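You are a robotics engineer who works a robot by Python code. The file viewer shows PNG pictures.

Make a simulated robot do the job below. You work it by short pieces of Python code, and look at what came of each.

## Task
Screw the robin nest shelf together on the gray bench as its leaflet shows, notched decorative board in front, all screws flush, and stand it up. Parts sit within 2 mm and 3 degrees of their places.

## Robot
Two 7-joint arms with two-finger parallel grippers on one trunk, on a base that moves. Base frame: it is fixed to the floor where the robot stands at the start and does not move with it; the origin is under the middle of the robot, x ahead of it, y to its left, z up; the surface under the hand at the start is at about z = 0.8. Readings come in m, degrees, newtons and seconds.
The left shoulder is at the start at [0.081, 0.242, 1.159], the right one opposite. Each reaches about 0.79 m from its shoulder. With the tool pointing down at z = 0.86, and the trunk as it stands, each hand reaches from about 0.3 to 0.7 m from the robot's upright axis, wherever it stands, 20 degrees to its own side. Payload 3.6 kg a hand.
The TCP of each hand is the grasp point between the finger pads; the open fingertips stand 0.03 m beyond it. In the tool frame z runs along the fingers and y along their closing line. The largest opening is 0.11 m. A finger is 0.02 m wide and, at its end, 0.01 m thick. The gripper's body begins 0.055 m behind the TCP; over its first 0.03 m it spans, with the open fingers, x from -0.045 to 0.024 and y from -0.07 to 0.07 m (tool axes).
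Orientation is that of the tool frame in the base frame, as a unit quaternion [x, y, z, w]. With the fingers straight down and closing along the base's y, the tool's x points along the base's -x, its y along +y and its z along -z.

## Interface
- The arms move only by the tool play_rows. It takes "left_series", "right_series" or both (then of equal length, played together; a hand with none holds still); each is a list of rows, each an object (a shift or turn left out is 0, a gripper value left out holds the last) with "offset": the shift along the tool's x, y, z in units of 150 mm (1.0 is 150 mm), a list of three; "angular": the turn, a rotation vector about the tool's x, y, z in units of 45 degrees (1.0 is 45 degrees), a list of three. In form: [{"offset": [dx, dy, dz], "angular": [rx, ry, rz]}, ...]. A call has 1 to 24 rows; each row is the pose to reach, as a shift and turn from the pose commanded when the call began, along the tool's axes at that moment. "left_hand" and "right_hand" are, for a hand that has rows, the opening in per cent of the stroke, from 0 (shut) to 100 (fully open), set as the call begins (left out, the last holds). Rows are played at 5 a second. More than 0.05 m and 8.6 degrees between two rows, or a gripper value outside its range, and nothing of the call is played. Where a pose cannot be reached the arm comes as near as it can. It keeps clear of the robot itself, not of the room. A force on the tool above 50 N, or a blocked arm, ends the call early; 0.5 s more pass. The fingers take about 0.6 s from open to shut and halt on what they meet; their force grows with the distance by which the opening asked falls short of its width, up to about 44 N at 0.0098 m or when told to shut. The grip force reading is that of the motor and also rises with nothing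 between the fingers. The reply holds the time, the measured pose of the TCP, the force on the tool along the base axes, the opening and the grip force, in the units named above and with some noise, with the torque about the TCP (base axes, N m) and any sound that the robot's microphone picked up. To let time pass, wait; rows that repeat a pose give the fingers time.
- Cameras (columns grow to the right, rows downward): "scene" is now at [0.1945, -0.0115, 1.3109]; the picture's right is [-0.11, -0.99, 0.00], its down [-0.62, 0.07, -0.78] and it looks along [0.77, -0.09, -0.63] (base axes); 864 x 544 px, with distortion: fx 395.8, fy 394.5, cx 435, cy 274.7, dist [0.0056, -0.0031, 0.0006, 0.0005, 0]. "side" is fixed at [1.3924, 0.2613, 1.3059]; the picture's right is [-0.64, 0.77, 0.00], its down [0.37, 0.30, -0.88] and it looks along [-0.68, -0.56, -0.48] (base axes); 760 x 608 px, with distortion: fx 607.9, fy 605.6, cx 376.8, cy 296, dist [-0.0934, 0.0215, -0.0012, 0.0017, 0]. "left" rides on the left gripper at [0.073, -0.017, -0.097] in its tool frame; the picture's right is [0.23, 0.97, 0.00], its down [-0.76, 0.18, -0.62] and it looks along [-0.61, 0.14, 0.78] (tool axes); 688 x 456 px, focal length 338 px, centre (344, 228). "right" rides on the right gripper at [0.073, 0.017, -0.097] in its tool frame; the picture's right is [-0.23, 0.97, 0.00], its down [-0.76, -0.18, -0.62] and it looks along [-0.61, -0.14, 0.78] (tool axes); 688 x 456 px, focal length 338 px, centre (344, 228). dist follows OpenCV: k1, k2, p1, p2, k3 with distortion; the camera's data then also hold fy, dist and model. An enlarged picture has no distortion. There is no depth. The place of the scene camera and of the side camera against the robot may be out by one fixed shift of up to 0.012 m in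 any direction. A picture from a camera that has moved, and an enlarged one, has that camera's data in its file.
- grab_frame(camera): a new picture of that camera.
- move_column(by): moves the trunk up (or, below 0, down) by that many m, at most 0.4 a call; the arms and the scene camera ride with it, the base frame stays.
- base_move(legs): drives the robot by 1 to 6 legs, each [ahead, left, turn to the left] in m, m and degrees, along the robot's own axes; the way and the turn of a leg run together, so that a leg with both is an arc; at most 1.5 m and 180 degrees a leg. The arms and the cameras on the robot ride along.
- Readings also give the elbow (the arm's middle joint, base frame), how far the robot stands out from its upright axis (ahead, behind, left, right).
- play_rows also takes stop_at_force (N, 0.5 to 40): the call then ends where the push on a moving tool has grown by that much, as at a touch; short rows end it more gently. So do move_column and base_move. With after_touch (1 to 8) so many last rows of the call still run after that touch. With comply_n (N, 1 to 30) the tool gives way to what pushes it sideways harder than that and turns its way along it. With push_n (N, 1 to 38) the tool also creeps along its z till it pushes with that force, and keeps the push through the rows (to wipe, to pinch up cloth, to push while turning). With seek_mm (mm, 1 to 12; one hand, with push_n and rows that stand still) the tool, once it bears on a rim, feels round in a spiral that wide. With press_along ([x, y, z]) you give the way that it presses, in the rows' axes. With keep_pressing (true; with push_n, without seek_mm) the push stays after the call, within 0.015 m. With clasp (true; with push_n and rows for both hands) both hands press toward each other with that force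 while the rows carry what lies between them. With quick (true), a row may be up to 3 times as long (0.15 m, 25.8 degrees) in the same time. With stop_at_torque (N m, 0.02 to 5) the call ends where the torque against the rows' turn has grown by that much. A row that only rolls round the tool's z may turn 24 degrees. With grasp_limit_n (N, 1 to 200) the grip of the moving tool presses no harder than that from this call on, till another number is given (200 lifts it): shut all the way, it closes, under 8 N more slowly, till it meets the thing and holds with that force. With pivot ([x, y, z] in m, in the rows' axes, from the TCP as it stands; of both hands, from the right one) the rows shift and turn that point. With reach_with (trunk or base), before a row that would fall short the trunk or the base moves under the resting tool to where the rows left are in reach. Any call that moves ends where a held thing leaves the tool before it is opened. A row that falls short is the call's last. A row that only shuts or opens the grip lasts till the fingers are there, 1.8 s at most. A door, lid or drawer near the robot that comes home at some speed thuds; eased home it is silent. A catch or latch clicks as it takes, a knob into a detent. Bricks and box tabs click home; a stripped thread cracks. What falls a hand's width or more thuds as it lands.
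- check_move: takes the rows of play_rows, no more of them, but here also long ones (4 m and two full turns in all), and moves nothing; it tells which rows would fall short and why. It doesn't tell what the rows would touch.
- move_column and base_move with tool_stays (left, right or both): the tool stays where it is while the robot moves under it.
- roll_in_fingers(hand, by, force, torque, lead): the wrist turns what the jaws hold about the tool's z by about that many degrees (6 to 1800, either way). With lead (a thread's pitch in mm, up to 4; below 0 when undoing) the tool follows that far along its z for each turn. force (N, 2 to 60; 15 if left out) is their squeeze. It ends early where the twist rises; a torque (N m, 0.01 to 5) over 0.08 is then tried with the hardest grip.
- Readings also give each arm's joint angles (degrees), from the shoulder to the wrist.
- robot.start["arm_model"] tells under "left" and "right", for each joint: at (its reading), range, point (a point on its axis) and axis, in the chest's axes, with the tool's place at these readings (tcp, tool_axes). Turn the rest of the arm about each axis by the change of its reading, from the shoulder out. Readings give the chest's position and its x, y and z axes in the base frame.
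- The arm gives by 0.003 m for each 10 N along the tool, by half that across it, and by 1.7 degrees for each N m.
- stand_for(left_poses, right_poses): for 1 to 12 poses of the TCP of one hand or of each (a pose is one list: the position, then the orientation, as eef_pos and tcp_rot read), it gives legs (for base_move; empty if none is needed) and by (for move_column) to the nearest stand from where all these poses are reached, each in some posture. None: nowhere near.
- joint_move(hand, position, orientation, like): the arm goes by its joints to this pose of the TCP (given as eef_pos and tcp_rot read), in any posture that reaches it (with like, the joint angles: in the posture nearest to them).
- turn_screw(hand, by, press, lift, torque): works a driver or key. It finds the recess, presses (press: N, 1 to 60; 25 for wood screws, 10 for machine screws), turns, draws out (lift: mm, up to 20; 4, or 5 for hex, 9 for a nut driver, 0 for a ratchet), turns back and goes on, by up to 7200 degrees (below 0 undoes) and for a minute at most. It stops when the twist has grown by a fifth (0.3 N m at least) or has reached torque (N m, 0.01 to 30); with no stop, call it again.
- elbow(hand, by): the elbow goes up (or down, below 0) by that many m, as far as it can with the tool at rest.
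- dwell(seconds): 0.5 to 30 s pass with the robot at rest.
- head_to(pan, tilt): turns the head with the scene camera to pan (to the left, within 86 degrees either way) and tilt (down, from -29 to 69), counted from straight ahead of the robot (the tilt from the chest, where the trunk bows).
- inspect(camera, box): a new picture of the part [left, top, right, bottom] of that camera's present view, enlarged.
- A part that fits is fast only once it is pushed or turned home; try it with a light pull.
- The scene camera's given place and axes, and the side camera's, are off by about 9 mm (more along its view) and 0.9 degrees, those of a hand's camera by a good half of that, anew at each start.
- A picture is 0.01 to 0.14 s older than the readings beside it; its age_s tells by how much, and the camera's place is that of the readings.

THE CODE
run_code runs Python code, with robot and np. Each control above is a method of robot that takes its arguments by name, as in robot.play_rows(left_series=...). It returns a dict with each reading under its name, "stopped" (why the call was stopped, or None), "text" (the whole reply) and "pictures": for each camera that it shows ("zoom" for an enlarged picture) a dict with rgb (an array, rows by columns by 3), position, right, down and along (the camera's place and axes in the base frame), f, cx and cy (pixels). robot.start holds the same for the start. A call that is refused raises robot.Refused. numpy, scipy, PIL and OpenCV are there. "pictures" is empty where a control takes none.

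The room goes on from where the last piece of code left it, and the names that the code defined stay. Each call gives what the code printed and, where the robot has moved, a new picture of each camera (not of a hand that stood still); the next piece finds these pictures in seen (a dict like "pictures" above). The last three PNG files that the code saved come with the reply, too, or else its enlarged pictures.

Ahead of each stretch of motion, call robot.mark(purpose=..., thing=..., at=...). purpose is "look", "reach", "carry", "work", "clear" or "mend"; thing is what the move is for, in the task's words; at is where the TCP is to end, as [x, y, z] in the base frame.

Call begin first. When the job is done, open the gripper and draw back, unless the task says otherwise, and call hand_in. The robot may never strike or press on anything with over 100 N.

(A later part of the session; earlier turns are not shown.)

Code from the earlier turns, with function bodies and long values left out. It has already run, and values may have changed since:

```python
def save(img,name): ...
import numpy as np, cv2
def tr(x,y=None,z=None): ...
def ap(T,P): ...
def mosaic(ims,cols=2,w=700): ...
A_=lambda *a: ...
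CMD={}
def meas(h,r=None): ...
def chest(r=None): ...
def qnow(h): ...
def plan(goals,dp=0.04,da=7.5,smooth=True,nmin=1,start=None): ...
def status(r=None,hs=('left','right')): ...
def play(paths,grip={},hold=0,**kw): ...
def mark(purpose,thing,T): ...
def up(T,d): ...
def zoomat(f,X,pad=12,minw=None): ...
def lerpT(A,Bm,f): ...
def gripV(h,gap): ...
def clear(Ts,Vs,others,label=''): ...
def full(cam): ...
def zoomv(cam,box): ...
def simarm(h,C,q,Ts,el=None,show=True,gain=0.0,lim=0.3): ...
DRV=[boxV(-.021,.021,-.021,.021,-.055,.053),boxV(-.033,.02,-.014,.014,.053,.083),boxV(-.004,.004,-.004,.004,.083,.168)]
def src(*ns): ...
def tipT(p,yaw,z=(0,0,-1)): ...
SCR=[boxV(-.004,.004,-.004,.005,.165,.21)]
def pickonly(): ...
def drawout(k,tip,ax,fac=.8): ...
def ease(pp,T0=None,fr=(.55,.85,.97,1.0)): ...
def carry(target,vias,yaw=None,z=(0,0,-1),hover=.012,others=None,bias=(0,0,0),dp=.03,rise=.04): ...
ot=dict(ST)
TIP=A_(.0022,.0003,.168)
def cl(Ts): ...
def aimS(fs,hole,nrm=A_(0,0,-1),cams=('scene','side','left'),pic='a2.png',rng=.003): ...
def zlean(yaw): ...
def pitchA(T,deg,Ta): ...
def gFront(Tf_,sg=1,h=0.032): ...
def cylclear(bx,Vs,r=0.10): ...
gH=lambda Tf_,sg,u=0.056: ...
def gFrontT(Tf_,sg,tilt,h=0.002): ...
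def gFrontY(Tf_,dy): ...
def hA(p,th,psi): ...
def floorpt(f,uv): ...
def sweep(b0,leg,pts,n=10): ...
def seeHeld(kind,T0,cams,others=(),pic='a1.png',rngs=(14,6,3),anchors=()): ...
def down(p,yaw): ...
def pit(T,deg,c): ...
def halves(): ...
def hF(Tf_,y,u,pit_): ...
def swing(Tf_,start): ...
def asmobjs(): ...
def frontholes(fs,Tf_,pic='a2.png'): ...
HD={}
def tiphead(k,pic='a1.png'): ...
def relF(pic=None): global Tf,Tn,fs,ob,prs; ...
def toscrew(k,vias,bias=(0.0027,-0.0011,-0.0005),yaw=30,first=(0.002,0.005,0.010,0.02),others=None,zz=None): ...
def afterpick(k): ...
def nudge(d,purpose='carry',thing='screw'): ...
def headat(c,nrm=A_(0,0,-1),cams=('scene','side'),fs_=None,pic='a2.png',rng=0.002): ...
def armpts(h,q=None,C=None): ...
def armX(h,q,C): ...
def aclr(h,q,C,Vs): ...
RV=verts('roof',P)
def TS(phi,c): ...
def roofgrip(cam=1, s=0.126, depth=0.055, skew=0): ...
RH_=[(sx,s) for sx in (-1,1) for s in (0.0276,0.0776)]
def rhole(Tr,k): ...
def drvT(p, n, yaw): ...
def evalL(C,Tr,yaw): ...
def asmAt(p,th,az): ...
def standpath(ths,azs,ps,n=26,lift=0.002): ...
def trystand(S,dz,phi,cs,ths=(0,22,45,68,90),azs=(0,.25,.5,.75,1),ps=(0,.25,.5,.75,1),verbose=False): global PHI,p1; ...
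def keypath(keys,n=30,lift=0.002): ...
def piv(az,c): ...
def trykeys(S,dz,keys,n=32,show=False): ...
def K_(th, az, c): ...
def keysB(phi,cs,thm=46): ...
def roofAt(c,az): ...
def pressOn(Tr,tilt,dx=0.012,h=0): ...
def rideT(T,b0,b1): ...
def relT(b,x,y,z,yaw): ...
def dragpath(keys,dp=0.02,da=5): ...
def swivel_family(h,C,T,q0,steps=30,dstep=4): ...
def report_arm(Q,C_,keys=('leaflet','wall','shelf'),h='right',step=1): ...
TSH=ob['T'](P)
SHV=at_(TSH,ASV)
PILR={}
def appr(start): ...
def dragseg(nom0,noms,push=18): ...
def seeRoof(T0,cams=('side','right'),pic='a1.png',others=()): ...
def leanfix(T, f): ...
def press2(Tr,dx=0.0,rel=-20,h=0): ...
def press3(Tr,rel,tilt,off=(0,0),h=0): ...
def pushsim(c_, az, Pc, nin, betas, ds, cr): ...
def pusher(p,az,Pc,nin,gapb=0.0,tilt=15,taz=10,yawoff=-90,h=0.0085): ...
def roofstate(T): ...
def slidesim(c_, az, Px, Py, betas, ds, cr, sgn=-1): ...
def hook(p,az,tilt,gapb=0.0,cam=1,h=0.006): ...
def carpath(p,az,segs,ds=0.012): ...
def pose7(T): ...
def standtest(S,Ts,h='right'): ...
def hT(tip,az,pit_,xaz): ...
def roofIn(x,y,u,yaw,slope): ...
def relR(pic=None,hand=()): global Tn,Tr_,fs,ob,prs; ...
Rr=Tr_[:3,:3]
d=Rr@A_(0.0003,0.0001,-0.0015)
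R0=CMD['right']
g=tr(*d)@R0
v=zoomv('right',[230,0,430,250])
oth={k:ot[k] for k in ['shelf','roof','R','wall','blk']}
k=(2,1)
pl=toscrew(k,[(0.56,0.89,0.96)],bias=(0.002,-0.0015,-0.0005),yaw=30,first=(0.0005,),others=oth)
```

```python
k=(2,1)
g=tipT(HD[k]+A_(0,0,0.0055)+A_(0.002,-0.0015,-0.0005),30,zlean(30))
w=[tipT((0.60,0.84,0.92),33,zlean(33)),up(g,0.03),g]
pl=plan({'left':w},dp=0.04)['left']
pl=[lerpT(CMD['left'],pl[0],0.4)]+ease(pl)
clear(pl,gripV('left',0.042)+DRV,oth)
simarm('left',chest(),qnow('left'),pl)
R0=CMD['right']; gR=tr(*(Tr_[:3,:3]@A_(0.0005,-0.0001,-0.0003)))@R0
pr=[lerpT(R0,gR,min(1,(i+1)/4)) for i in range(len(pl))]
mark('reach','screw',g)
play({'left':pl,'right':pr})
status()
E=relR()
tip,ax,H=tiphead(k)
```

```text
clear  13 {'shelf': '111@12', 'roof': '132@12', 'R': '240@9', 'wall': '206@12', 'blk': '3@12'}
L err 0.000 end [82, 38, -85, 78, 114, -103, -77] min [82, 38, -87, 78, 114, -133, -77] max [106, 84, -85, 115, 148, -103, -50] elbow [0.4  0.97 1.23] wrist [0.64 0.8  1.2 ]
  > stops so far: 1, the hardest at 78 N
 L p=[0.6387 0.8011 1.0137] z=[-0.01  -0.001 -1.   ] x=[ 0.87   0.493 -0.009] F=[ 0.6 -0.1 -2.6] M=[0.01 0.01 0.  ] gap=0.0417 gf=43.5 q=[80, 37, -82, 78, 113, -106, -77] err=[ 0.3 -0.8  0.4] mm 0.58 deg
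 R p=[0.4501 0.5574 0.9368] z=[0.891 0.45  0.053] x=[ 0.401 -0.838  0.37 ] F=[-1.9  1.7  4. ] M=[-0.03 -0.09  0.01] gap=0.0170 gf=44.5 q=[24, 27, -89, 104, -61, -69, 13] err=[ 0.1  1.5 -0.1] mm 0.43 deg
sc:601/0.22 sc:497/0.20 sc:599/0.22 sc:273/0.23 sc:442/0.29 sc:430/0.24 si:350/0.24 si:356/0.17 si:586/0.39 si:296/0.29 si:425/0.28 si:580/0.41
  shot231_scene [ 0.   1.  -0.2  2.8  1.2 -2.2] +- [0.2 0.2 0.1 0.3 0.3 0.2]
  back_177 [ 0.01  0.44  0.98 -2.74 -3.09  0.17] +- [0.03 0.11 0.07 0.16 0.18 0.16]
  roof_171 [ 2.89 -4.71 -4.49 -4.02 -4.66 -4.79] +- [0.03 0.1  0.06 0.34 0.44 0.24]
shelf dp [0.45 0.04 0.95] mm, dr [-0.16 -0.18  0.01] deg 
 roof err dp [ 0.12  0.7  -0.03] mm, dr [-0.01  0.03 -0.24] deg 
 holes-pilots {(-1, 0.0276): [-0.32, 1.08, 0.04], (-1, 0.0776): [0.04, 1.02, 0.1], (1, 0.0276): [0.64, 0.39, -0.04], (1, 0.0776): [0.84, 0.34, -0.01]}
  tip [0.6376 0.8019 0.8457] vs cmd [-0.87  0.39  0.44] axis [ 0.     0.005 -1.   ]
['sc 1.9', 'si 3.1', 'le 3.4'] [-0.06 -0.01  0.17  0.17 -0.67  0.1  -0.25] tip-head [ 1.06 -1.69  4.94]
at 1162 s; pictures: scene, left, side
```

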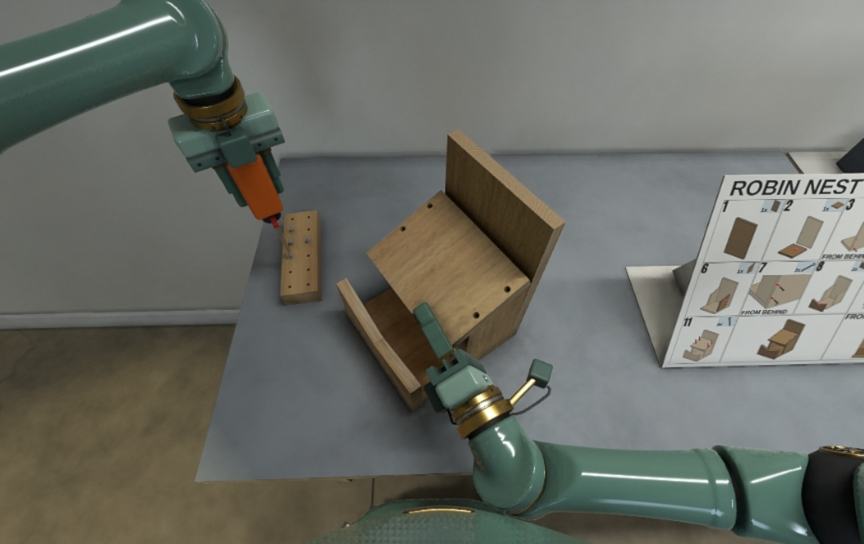

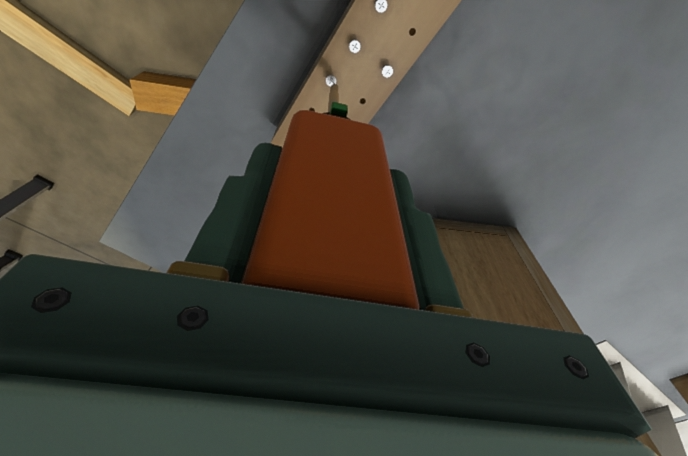

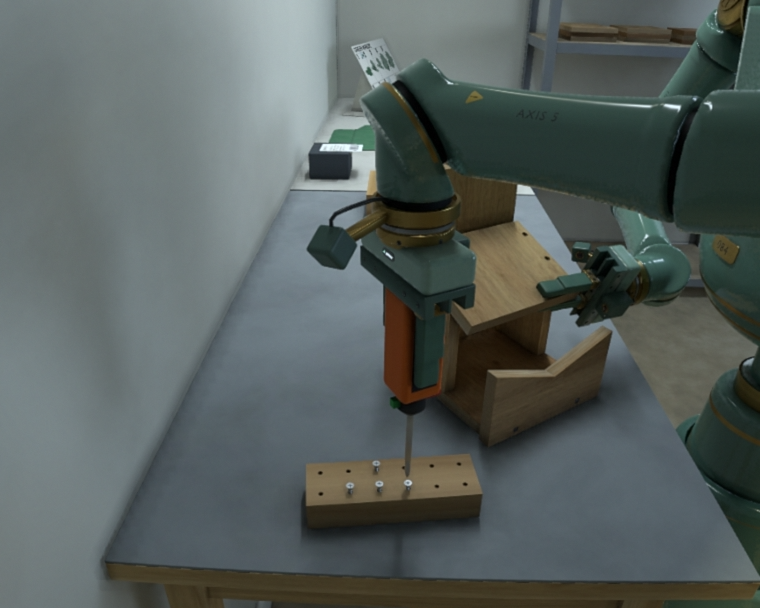

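```python
nudge((-0.0008,0.0012,0.0004),'reach')
tip,ax,H=tiphead(k)
```

```text
> stops so far: 1, the hardest at 78 N
  tip [0.6371 0.8031 0.8464] vs cmd [-0.62  0.39  0.75] axis [ 0.004 -0.001 -1.   ]
['sc 1.8', 'si 3.3', 'le 2.0'] [-0.07  0.06  0.26  0.05 -0.69  0.54 -0.25] tip-head [ 0.59 -0.37  5.64]
at 1163 s; pictures: scene, side
```

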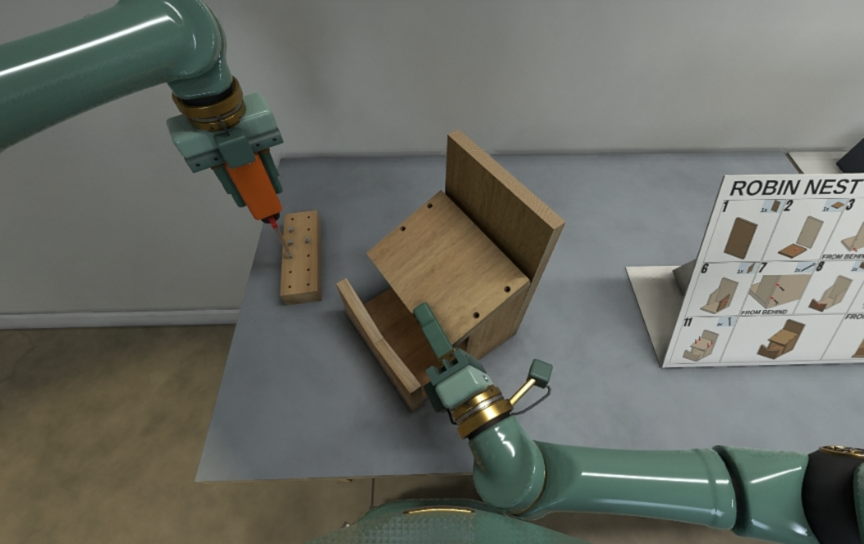

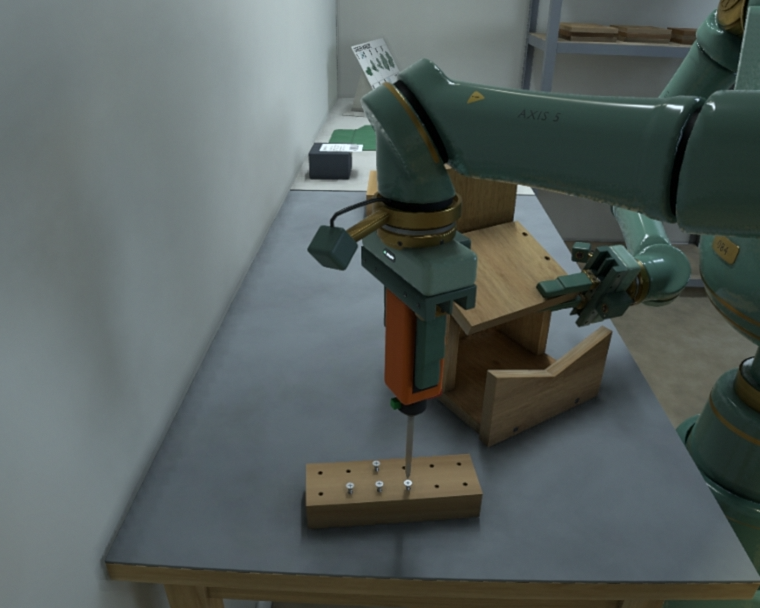

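```python
pickonly()
status(hs=['right'])
pt,tip,ax=afterpick(k)
```

```text
> left_mean force: [0.09, 0.17, -3.27]
  > right_mean force: [0.33, 1.96, 2.53]
  > stops so far: 1, the hardest at 78 N
  > turned: 0.0
took 26.0 s, turned -0.1
 L p=[0.6387 0.8033 1.0263] z=[-0.019 -0.003 -1.   ] x=[ 0.871  0.492 -0.018] F=[-0.2 -0.4 -3.2] M=[ 0.01  0.   -0.01] gap=0.0417 gf=43.6 q=[81, 37, -82, 77, 115, -108, -76] err=[0. 0. 0.] mm 0.00 deg
 R p=[0.4504 0.557  0.9367] z=[0.89  0.453 0.052] x=[ 0.405 -0.838  0.367] F=[-2.4  1.1  2.5] M=[-0.06  0.03  0.13] gap=0.0170 gf=43.7 q=[24, 28, -89, 104, -61, -69, 13] err=[ 0.4  1.1 -0.2] mm 0.32 deg
  tip [0.6375 0.8033 0.8583] vs cmd [-0.18 -0.37  0.  ] axis [-0.011  0.004 -1.   ]
  screw ['scene -1.34 q1.4', 'side 0.06 q2.6', 'left 1.70 q1.7']
[0.637  0.8034 0.8229] [0.6375 0.8033 0.8583] [-0.0139  0.0014 -0.9999] [0.6361 0.8021 0.8411]
at 1189 s; pictures: scene, left, side, a1.png
```

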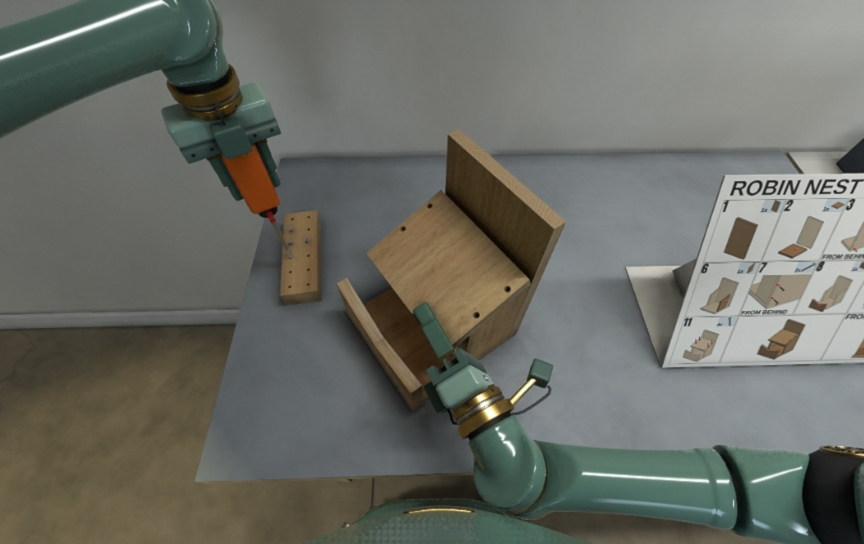

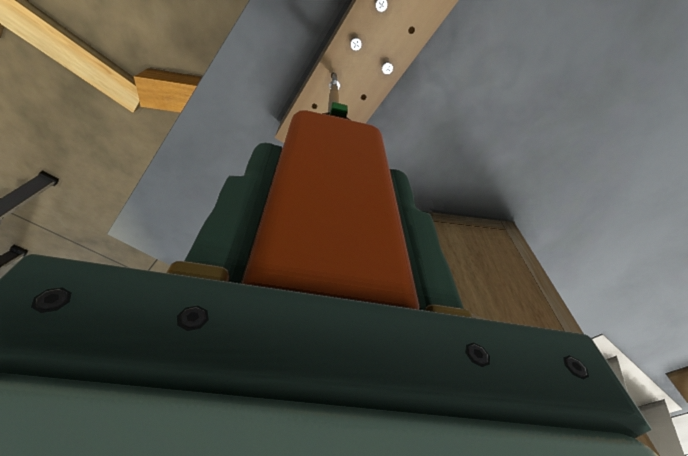

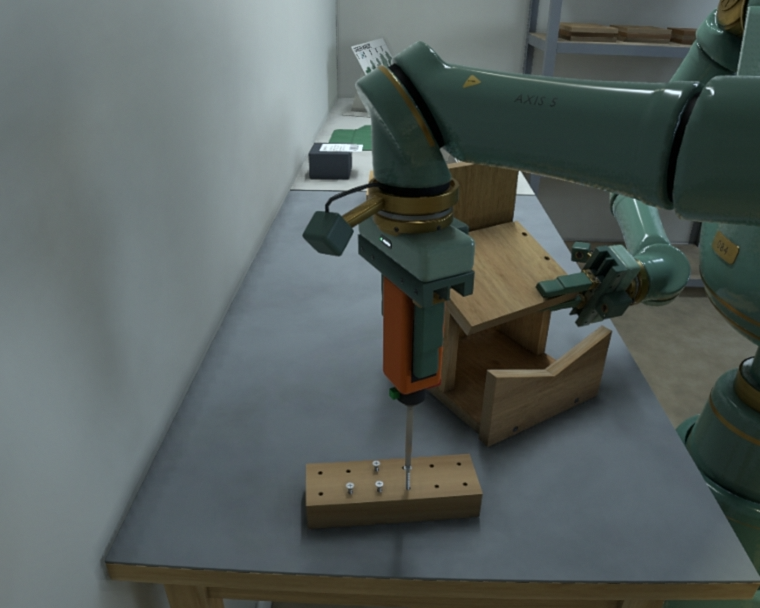

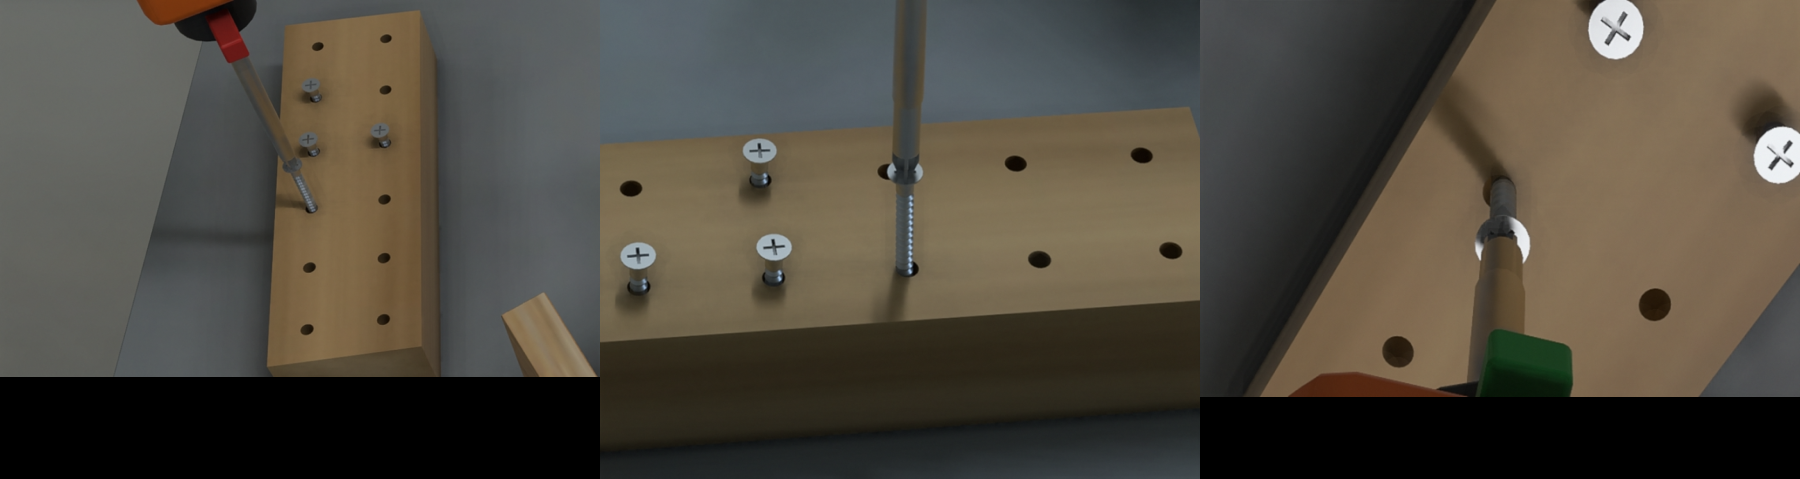

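```python
drawout(k,tip,ax,fac=0.5)
n=Tr_[:3,2].copy()
kh=(1,0.0776); hole=rhole(Tr_,kh)
ot['roof']=[ap(Tr_,RV)]
oth={k_:ot[k_] for k_ in ['shelf','roof','R','wall']}
pl=carry(hole,[(0.615,0.73,1.0),tuple(hole+n*0.065+A_(0,0.02,0))],yaw=30,z=-n,hover=0.005,others=oth,bias=(0.001,0.0,0),rise=0.03)
simarm('left',chest(),qnow('left'),pl)
print([ap(T,TIP).round(3).tolist() for T in pl])
fs={c:full(c) for c in ('scene','side','left')}
save(mosaic([zoomat(fs[c],np.array([ap(meas('left'),TIP),ap(meas('left'),TIP+A_(0,0,0.036))]),10)['rgb'] for c in fs],3,600),'a1.png')
```

```text
centre by [-0.51 -0.63  0.  ]
  > stops so far: 1, the hardest at 78 N
clear screw 13 {'shelf': '16@12', 'roof': '-2@12', 'R': '113@12', 'wall': '293@2'}
clear  13 {'shelf': '58@12', 'roof': '40@12', 'R': '116@12', 'wall': '205@0'}
L err 0.000 end [90, 41, -76, 115, 114, -97, -47] min [86, 38, -82, 79, 114, -115, -73] max [94, 47, -75, 116, 128, -97, -47] elbow [0.4  0.98 1.28] wrist [0.51 0.72 1.33]
[[0.637, 0.803, 0.9], [0.637, 0.803, 0.917], [0.638, 0.79, 0.945], [0.631, 0.771, 0.97], [0.622, 0.748, 0.99], [0.611, 0.72, 1.004], [0.595, 0.693, 1.012], [0.58, 0.664, 1.019], [0.578, 0.631, 1.021], [0.581, 0.62, 1.01], [0.583, 0.614, 1.004], [0.583, 0.611, 1.001], [0.583, 0.611, 1.001]]
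at 1191 s; pictures: scene, left, side, a1.png
```

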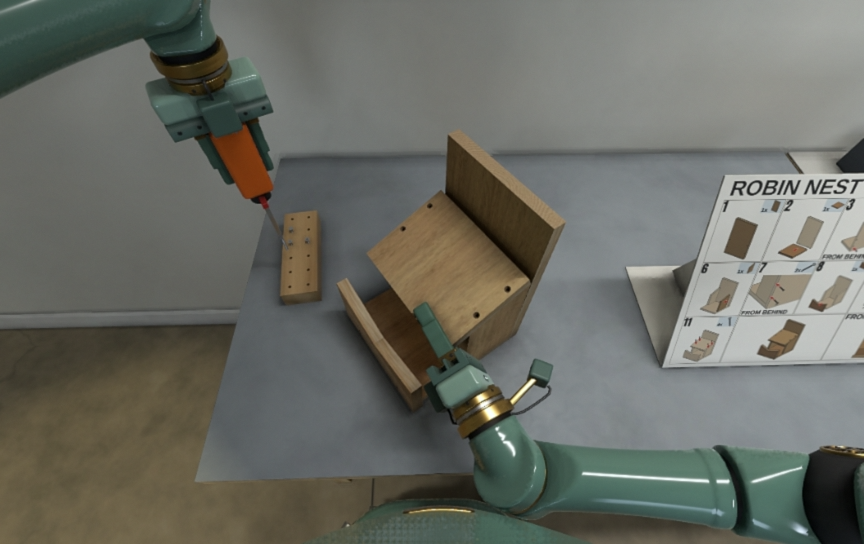

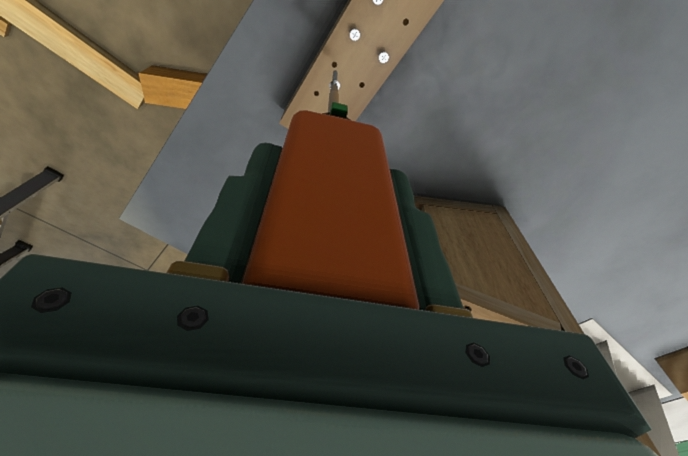

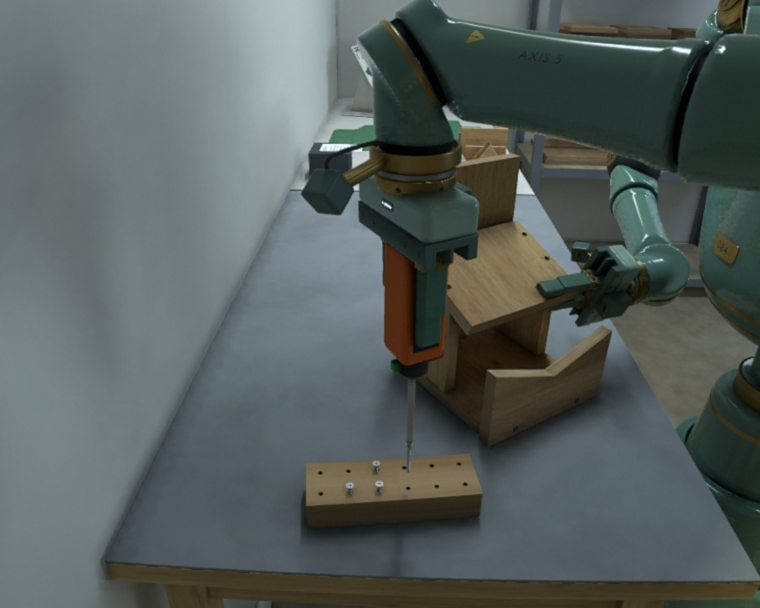

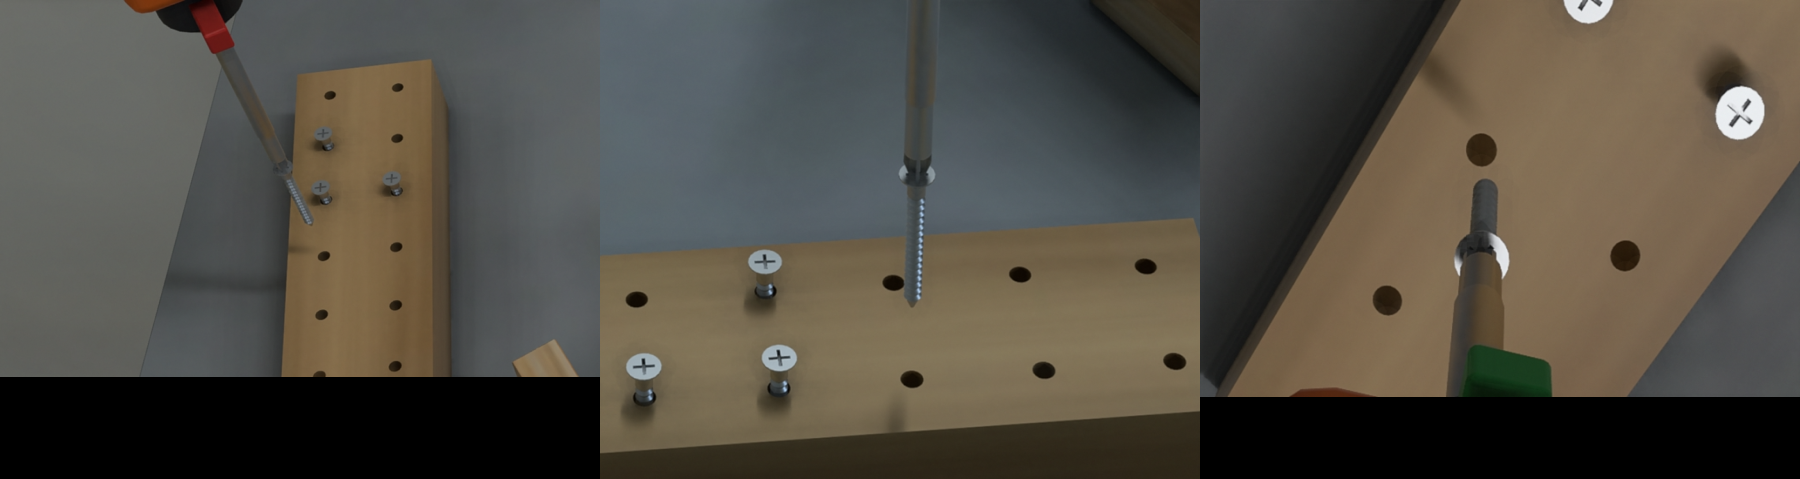

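```python
print(np.array(SCR).reshape(-1,3).max(0))
pl=carry(hole,[(0.615,0.73,1.0),tuple(hole+n*0.065+A_(0,0.02,0))],yaw=30,z=-n,hover=0.0055,others=None,bias=(0.0,0.0,0),rise=0.03)
mark('carry','screw',pl[-1])
play({'left':pl})
status()
fs={c:full(c) for c in ('scene','side')}
pt,O_,H,ax=aimS(fs,hole,nrm=-n,cams=('scene','side'))
Rr=Tr_[:3,:3]
print('pt-hole (roof frame)',(Rr.T@(pt-O_)*1e3).round(2),'axis',(Rr.T@ax).round(3))
```

```text
[0.004 0.005 0.21 ]
  > stops so far: 1, the hardest at 78 N
 L p=[0.5477 0.6607 1.1577] z=[ 0.209 -0.308 -0.928] x=[0.86  0.511 0.024] F=[ 0.6  0.5 -2.9] M=[ 0.06 -0.01 -0.02] gap=0.0417 gf=43.8 q=[89, 41, -75, 114, 115, -97, -47] err=[ 2.7 -1.1  0.7] mm 0.18 deg
 R p=[0.4501 0.5567 0.9378] z=[0.89  0.453 0.052] x=[ 0.405 -0.838  0.367] F=[-0.5  1.4  2.4] M=[-0.06 -0.    0.09] gap=0.0170 gf=44.1 q=[24, 28, -89, 104, -61, -69, 13] err=[0.1 0.8 0.9] mm 0.32 deg
  tip [0.5832 0.6109 1.0012] vs cmd [ 0.82 -0.16  0.01] axis [ 0.217 -0.308 -0.926]
  head ['sc 2.3', 'si 2.6'] [ 0.27 -0.15  0.28  0.11] vs shaft [-0.38 -0.71 -0.52] 
  hole ['sc 2.4', 'si 2.9'] [ 0.29 -0.14  0.3   0.13 -0.04] vs model [ 0.16  0.59 -0.08]
pt-hole (roof frame) [-0.29 -1.22  4.59] axis [ 0.008 -0.003 -1.   ]
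at 1194 s; pictures: scene, left, side, a2.png
```

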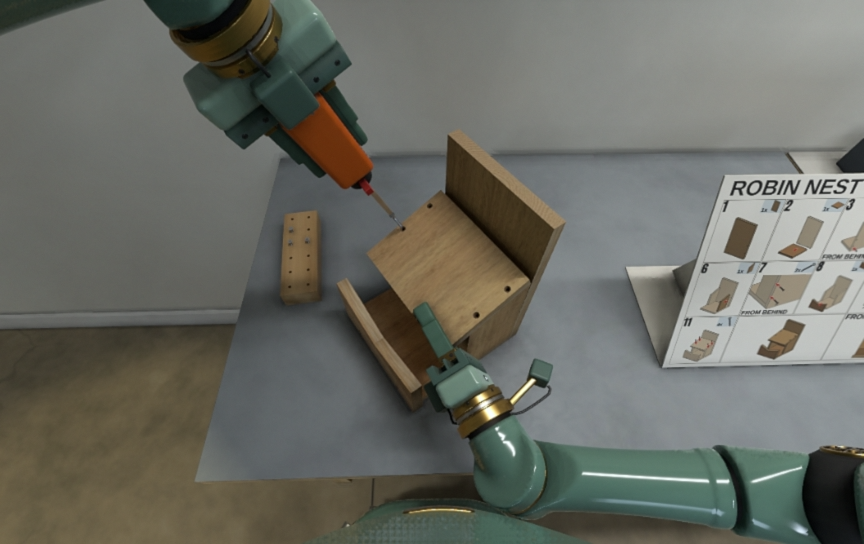

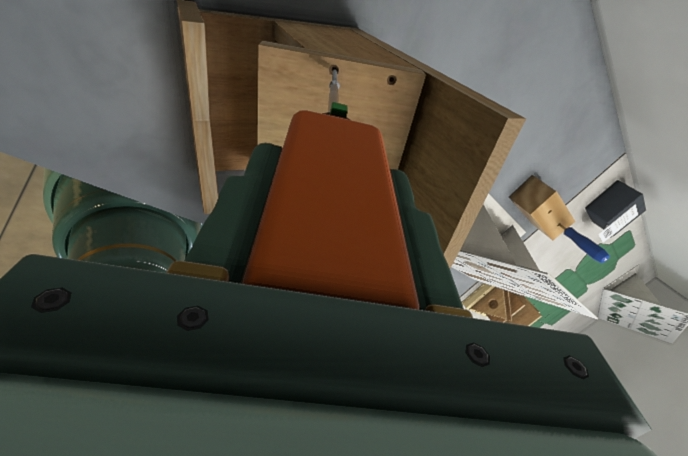

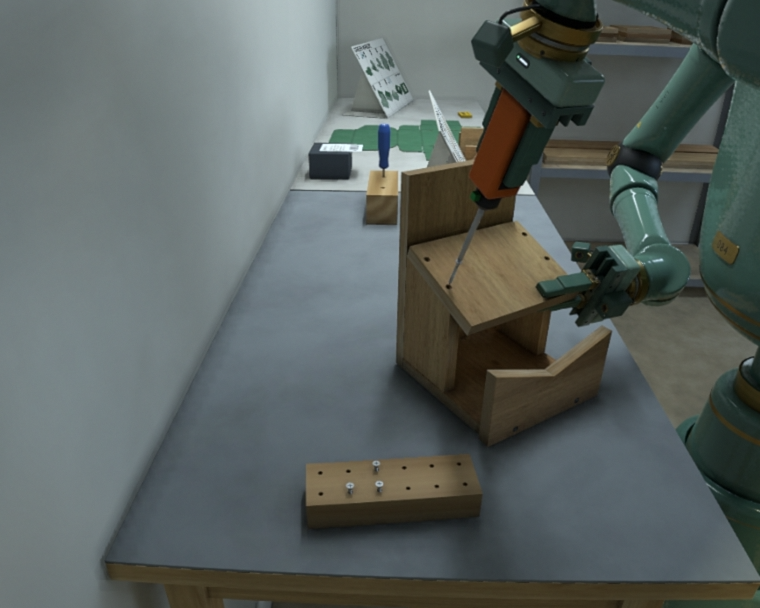

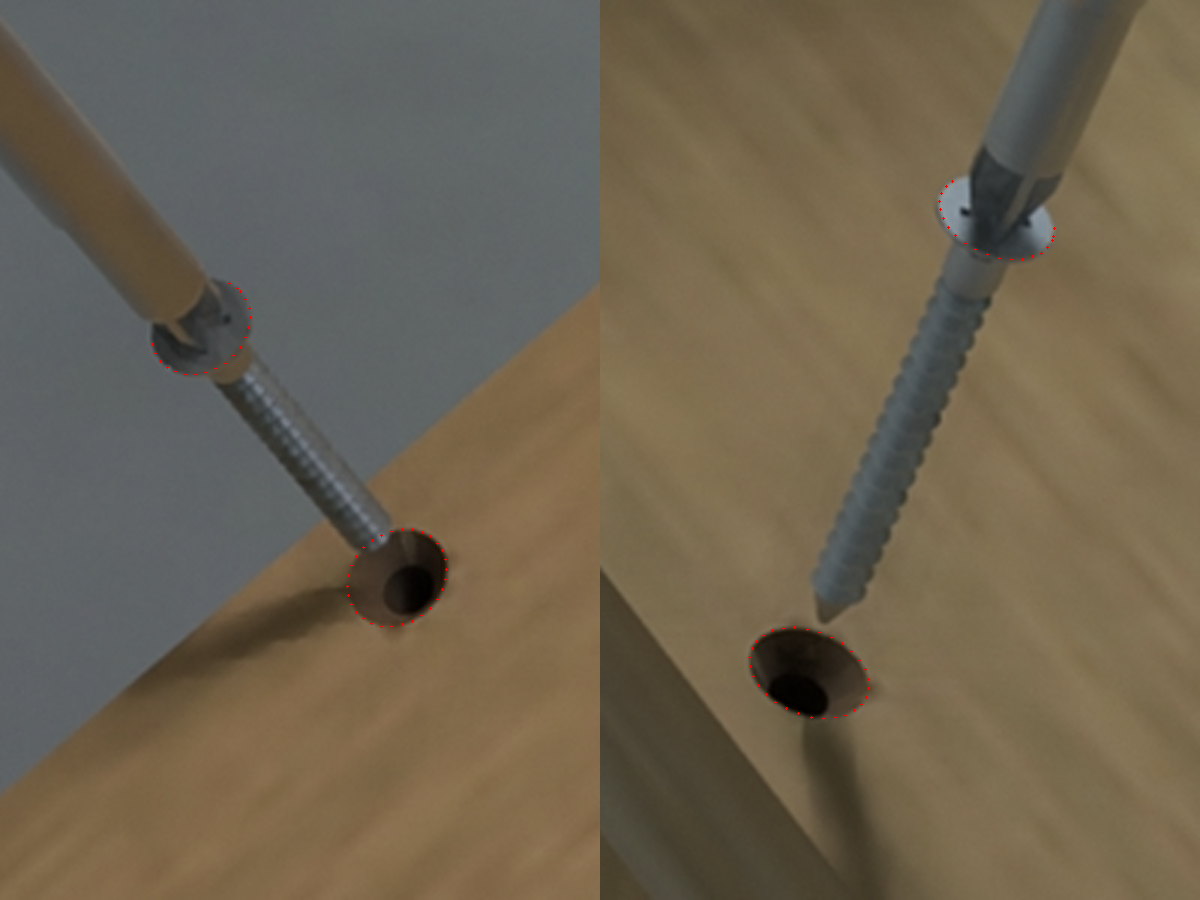

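```python
E=relR()
print('hole meas vs pilot (roof frame)', (Rr.T@(O_-ap(TSH,PILR[kh]))*1e3).round(2))
```

```text
sc:611/0.23 sc:503/0.22 sc:610/0.22 sc:280/0.30 sc:460/0.28 sc:425/0.23 si:633/0.24 si:662/0.18 si:756/0.42 si:636/0.36 si:486/0.22 si:571/0.36
  shot238_scene [ 0.9  0.7  0.   1.9  0.6 -1.5] +- [0.2 0.1 0.1 0.3 0.3 0.2]
  back_178 [ 0.45 -0.62  0.31 -1.16 -1.61  0.15] +- [0.02 0.06 0.05 0.15 0.14 0.14]
  roof_171 [ 3.16 -5.33 -4.86 -4.69 -4.44 -3.16] +- [0.02 0.06 0.03 0.29 0.31 0.23]
shelf dp [ 0.68 -0.78  0.3 ] mm, dr [-0.07 -0.09  0.01] deg 
 roof err dp [0.33 1.09 0.46] mm, dr [-0.16  0.01 -0.15] deg 
 holes-pilots {(-1, 0.0276): [-0.15, 1.34, 0.42], (-1, 0.0776): [0.13, 1.27, 0.35], (1, 0.0276): [0.8, 0.91, 0.41], (1, 0.0776): [0.93, 0.87, 0.31]}
hole meas vs pilot (roof frame) [ 1.54  0.84 18.1 ]
at 1194 s; pictures: 2834_zoom.png, 2835_zoom.png, 2836_zoom.png
```

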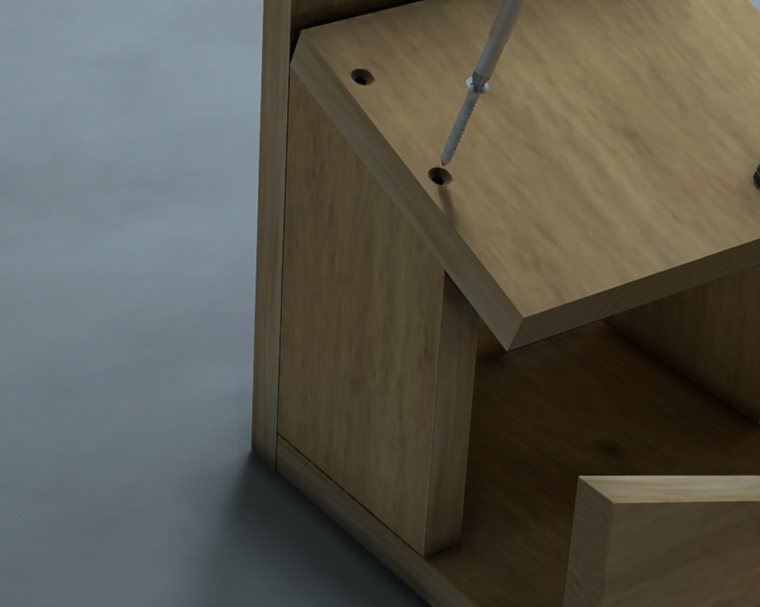

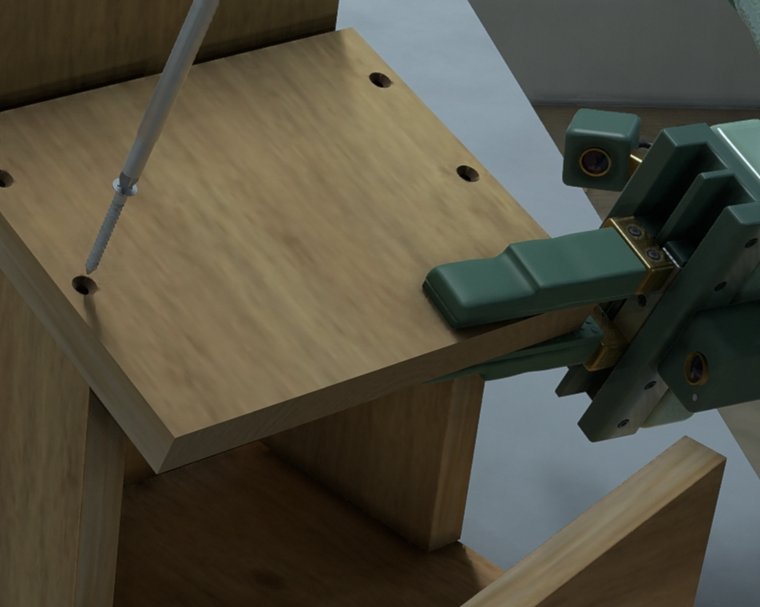

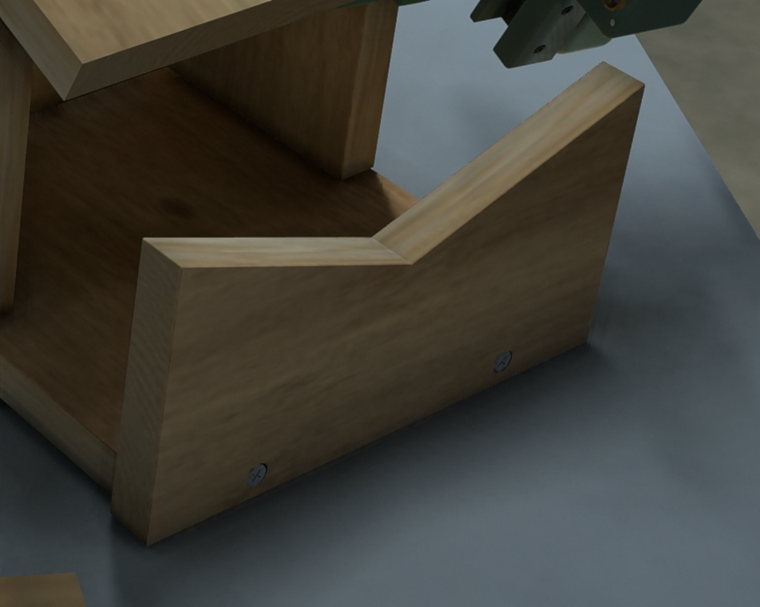

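```python
R0=CMD['right']; gR=tr(*(Rr@A_(-0.0004,-0.0011,0.0)))@R0
mark('carry','roof',gR)
play({'right':[lerpT(R0,gR,f) for f in (0.5,1.0,1.0,1.0)]})
status()
E=relR()
hole=rhole(Tr_,kh)
fs={c:full(c) for c in ('scene','side')}
pt,O_,H,ax=aimS(fs,hole,nrm=-n,cams=('scene','side'))
print('pt-hole (roof frame)',(Rr.T@(pt-O_)*1e3).round(2),'axis',(Rr.T@ax).round(3))
```

```text
> left_mean force: [-0.29, 0.44, -2.91]
  > right_mean force: [2.04, 3.25, 3.11]
  > stops so far: 1, the hardest at 78 N
 L p=[0.5477 0.6611 1.1579] z=[ 0.209 -0.308 -0.928] x=[0.86  0.511 0.024] F=[ 0.6  0.1 -3.1] M=[0.01 0.02 0.  ] gap=0.0417 gf=43.4 q=[90, 41, -75, 114, 115, -97, -47] err=[ 2.8 -0.6  0.9] mm 0.18 deg
 R p=[0.4501 0.5562 0.9379] z=[0.89  0.452 0.05 ] x=[ 0.405 -0.838  0.365] F=[-1.8  3.3  2.4] M=[-0.02  0.    0.14] gap=0.0170 gf=44.1 q=[24, 28, -89, 104, -61, -69, 13] err=[-0.2  1.4  0.6] mm 0.18 deg
sc:604/0.23 sc:498/0.22 sc:599/0.22 sc:278/0.32 sc:456/0.29 sc:429/0.25 si:649/0.26 si:671/0.20 si:754/0.44 si:656/0.38 si:499/0.26 si:571/0.39
  shot239_scene [ 0.5  0.8 -0.   2.   1.1 -1.7] +- [0.2 0.1 0.1 0.3 0.3 0.2]
  back_179 [ 0.5  -0.59  0.39 -1.41 -1.46  0.36] +- [0.02 0.06 0.05 0.16 0.14 0.14]
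  roof_171 [ 3.16 -5.62 -4.68 -5.03 -4.02 -1.47] +- [0.02 0.06 0.04 0.29 0.31 0.23]
shelf dp [ 0.71 -0.8   0.37] mm, dr [-0.08 -0.08  0.02] deg 
 roof err dp [0.23 0.83 0.47] mm, dr [-0.15 -0.01 -0.06] deg 
 holes-pilots {(-1, 0.0276): [-0.29, 0.95, 0.41], (-1, 0.0776): [-0.09, 0.89, 0.35], (1, 0.0276): [0.66, 0.77, 0.45], (1, 0.0776): [0.71, 0.73, 0.35]}
  tip [0.5832 0.6101 1.0018] vs cmd [ 0.81 -0.93  0.59] axis [ 0.218 -0.31  -0.925]
  head ['sc 2.4', 'si 2.5'] [ 0.04 -0.02  0.05  0.02] vs shaft [ 0.11 -0.39 -0.93] 
  hole ['sc 2.5', 'si 2.9'] [-0.02  0.03 -0.03  0.   -0.03] vs model [0.18 0.07 0.09]
pt-hole (roof frame) [ 0.42 -0.99  5.03] axis [ 0.008 -0.005 -1.   ]
at 1195 s; pictures: scene, side, a2.png
```

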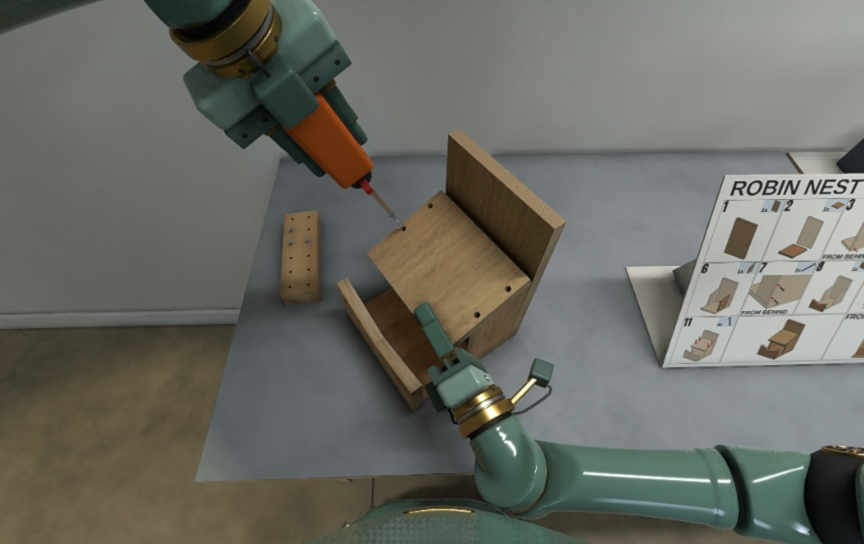

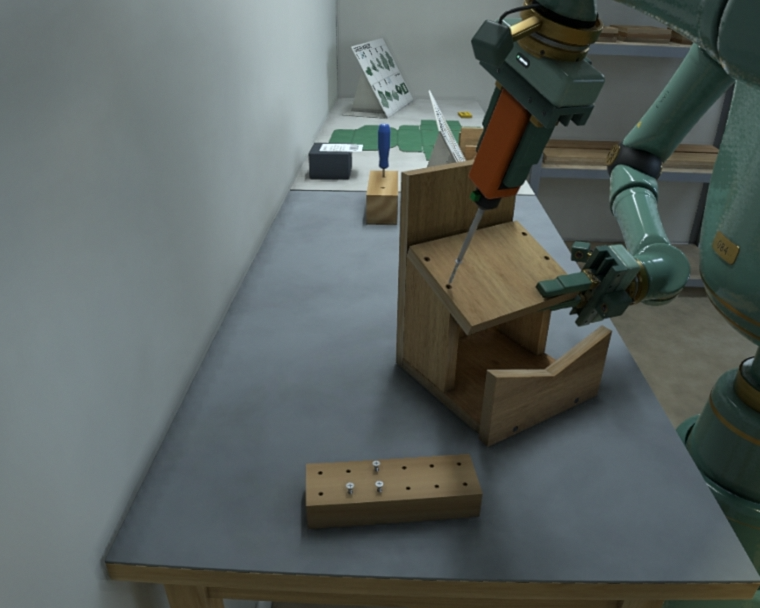

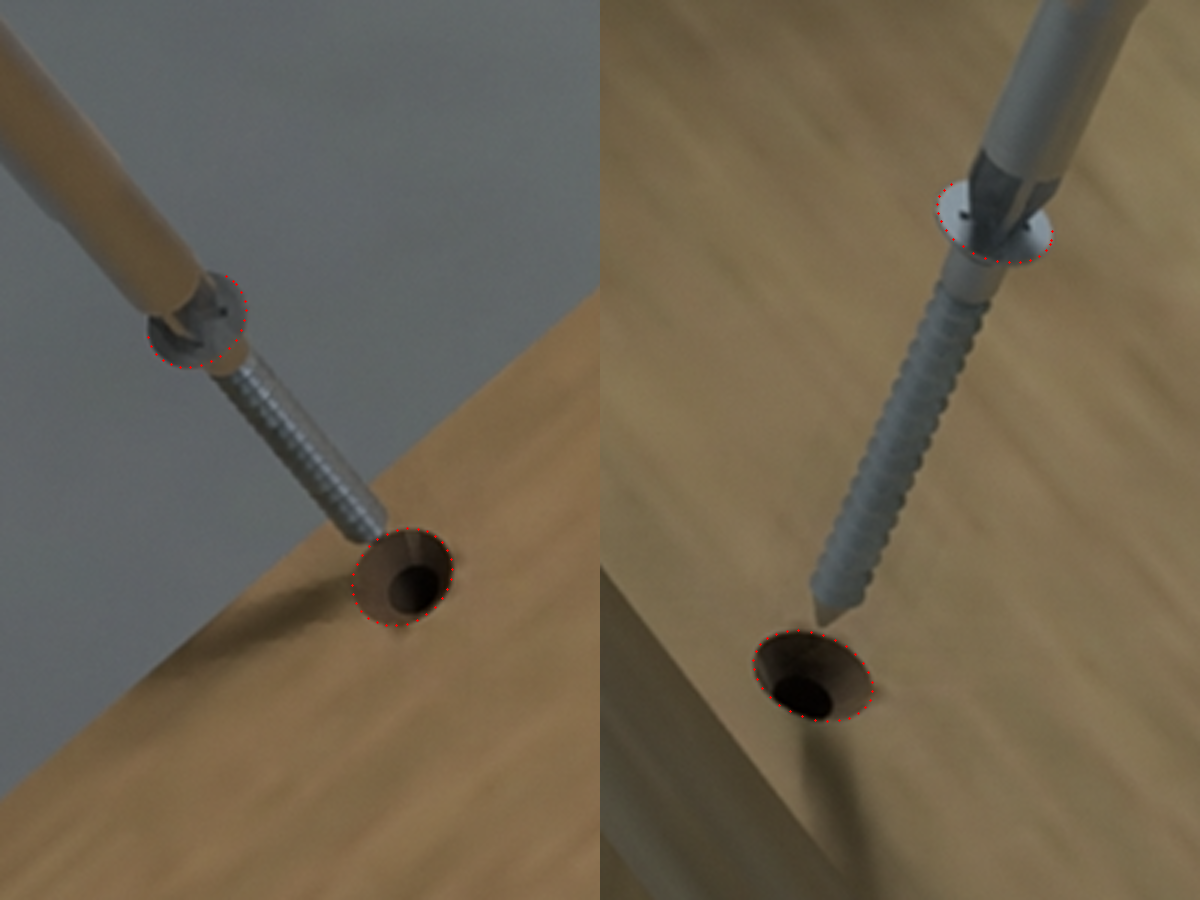

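```python
R0=CMD['right']; gR=tr(*(Rr@A_(0.0,-0.0009,0.0)))@R0
mark('carry','roof',gR)
play({'right':[lerpT(R0,gR,f) for f in (0.5,1.0,1.0,1.0)]})
status()
E=relR()
hole=rhole(Tr_,kh)
fs={c:full(c) for c in ('scene','side')}
pt,O_,H,ax=aimS(fs,hole,nrm=-n,cams=('scene','side'))
print('pt-hole (roof frame)',(Rr.T@(pt-O_)*1e3).round(2),'axis',(Rr.T@ax).round(3))
```

```text
> left_mean force: [-0.12, -0.21, -3.19]
  > right_mean force: [2.42, 3.54, 2.76]
  > stops so far: 1, the hardest at 78 N
 L p=[0.5478 0.6611 1.1579] z=[ 0.209 -0.308 -0.928] x=[0.86  0.511 0.024] F=[-0.8  0.3 -2.4] M=[ 0.    0.   -0.02] gap=0.0417 gf=44.0 q=[90, 41, -75, 114, 115, -97, -47] err=[ 2.9 -0.7  0.9] mm 0.18 deg
 R p=[0.4501 0.5561 0.9379] z=[0.89  0.452 0.05 ] x=[ 0.405 -0.838  0.365] F=[-1.3  3.1  3.2] M=[-0.11  0.05 -0.02] gap=0.0170 gf=43.5 q=[24, 28, -89, 104, -61, -69, 13] err=[-0.6  2.   0.3] mm 0.18 deg
sc:594/0.23 sc:494/0.20 sc:591/0.22 sc:269/0.32 sc:443/0.26 sc:426/0.25 si:653/0.27 si:679/0.20 si:759/0.43 si:659/0.38 si:503/0.26 si:571/0.38
  shot240_scene [ 0.6  0.7 -0.   2.   1.  -1.6] +- [0.2 0.1 0.1 0.3 0.3 0.2]
  back_180 [ 0.52 -0.63  0.38 -1.41 -1.34  0.45] +- [0.02 0.06 0.05 0.17 0.14 0.14]
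  roof_171 [ 3.15 -5.78 -4.66 -4.96 -4.05 -1.65] +- [0.02 0.06 0.04 0.29 0.31 0.23]
shelf dp [ 0.71 -0.83  0.36] mm, dr [-0.08 -0.08  0.03] deg 
 roof err dp [0.12 0.74 0.47] mm, dr [-0.15 -0.01 -0.08] deg 
 holes-pilots {(-1, 0.0276): [-0.4, 0.89, 0.4], (-1, 0.0776): [-0.18, 0.83, 0.34], (1, 0.0276): [0.56, 0.66, 0.45], (1, 0.0776): [0.63, 0.61, 0.35]}
  tip [0.5832 0.61   1.0018] vs cmd [ 0.81 -1.    0.58] axis [ 0.217 -0.311 -0.925]
  head ['sc 2.4', 'si 2.5'] [ 0.04 -0.02  0.04  0.02] vs shaft [ 0.12 -0.38 -0.95] 
  hole ['sc 2.5', 'si 2.9'] [-0.03  0.03 -0.04 -0.   -0.04] vs model [0.19 0.07 0.1 ]
pt-hole (roof frame) [ 0.47 -0.89  4.98] axis [ 0.007 -0.005 -1.   ]
at 1196 s; pictures: scene, side, a2.png
```

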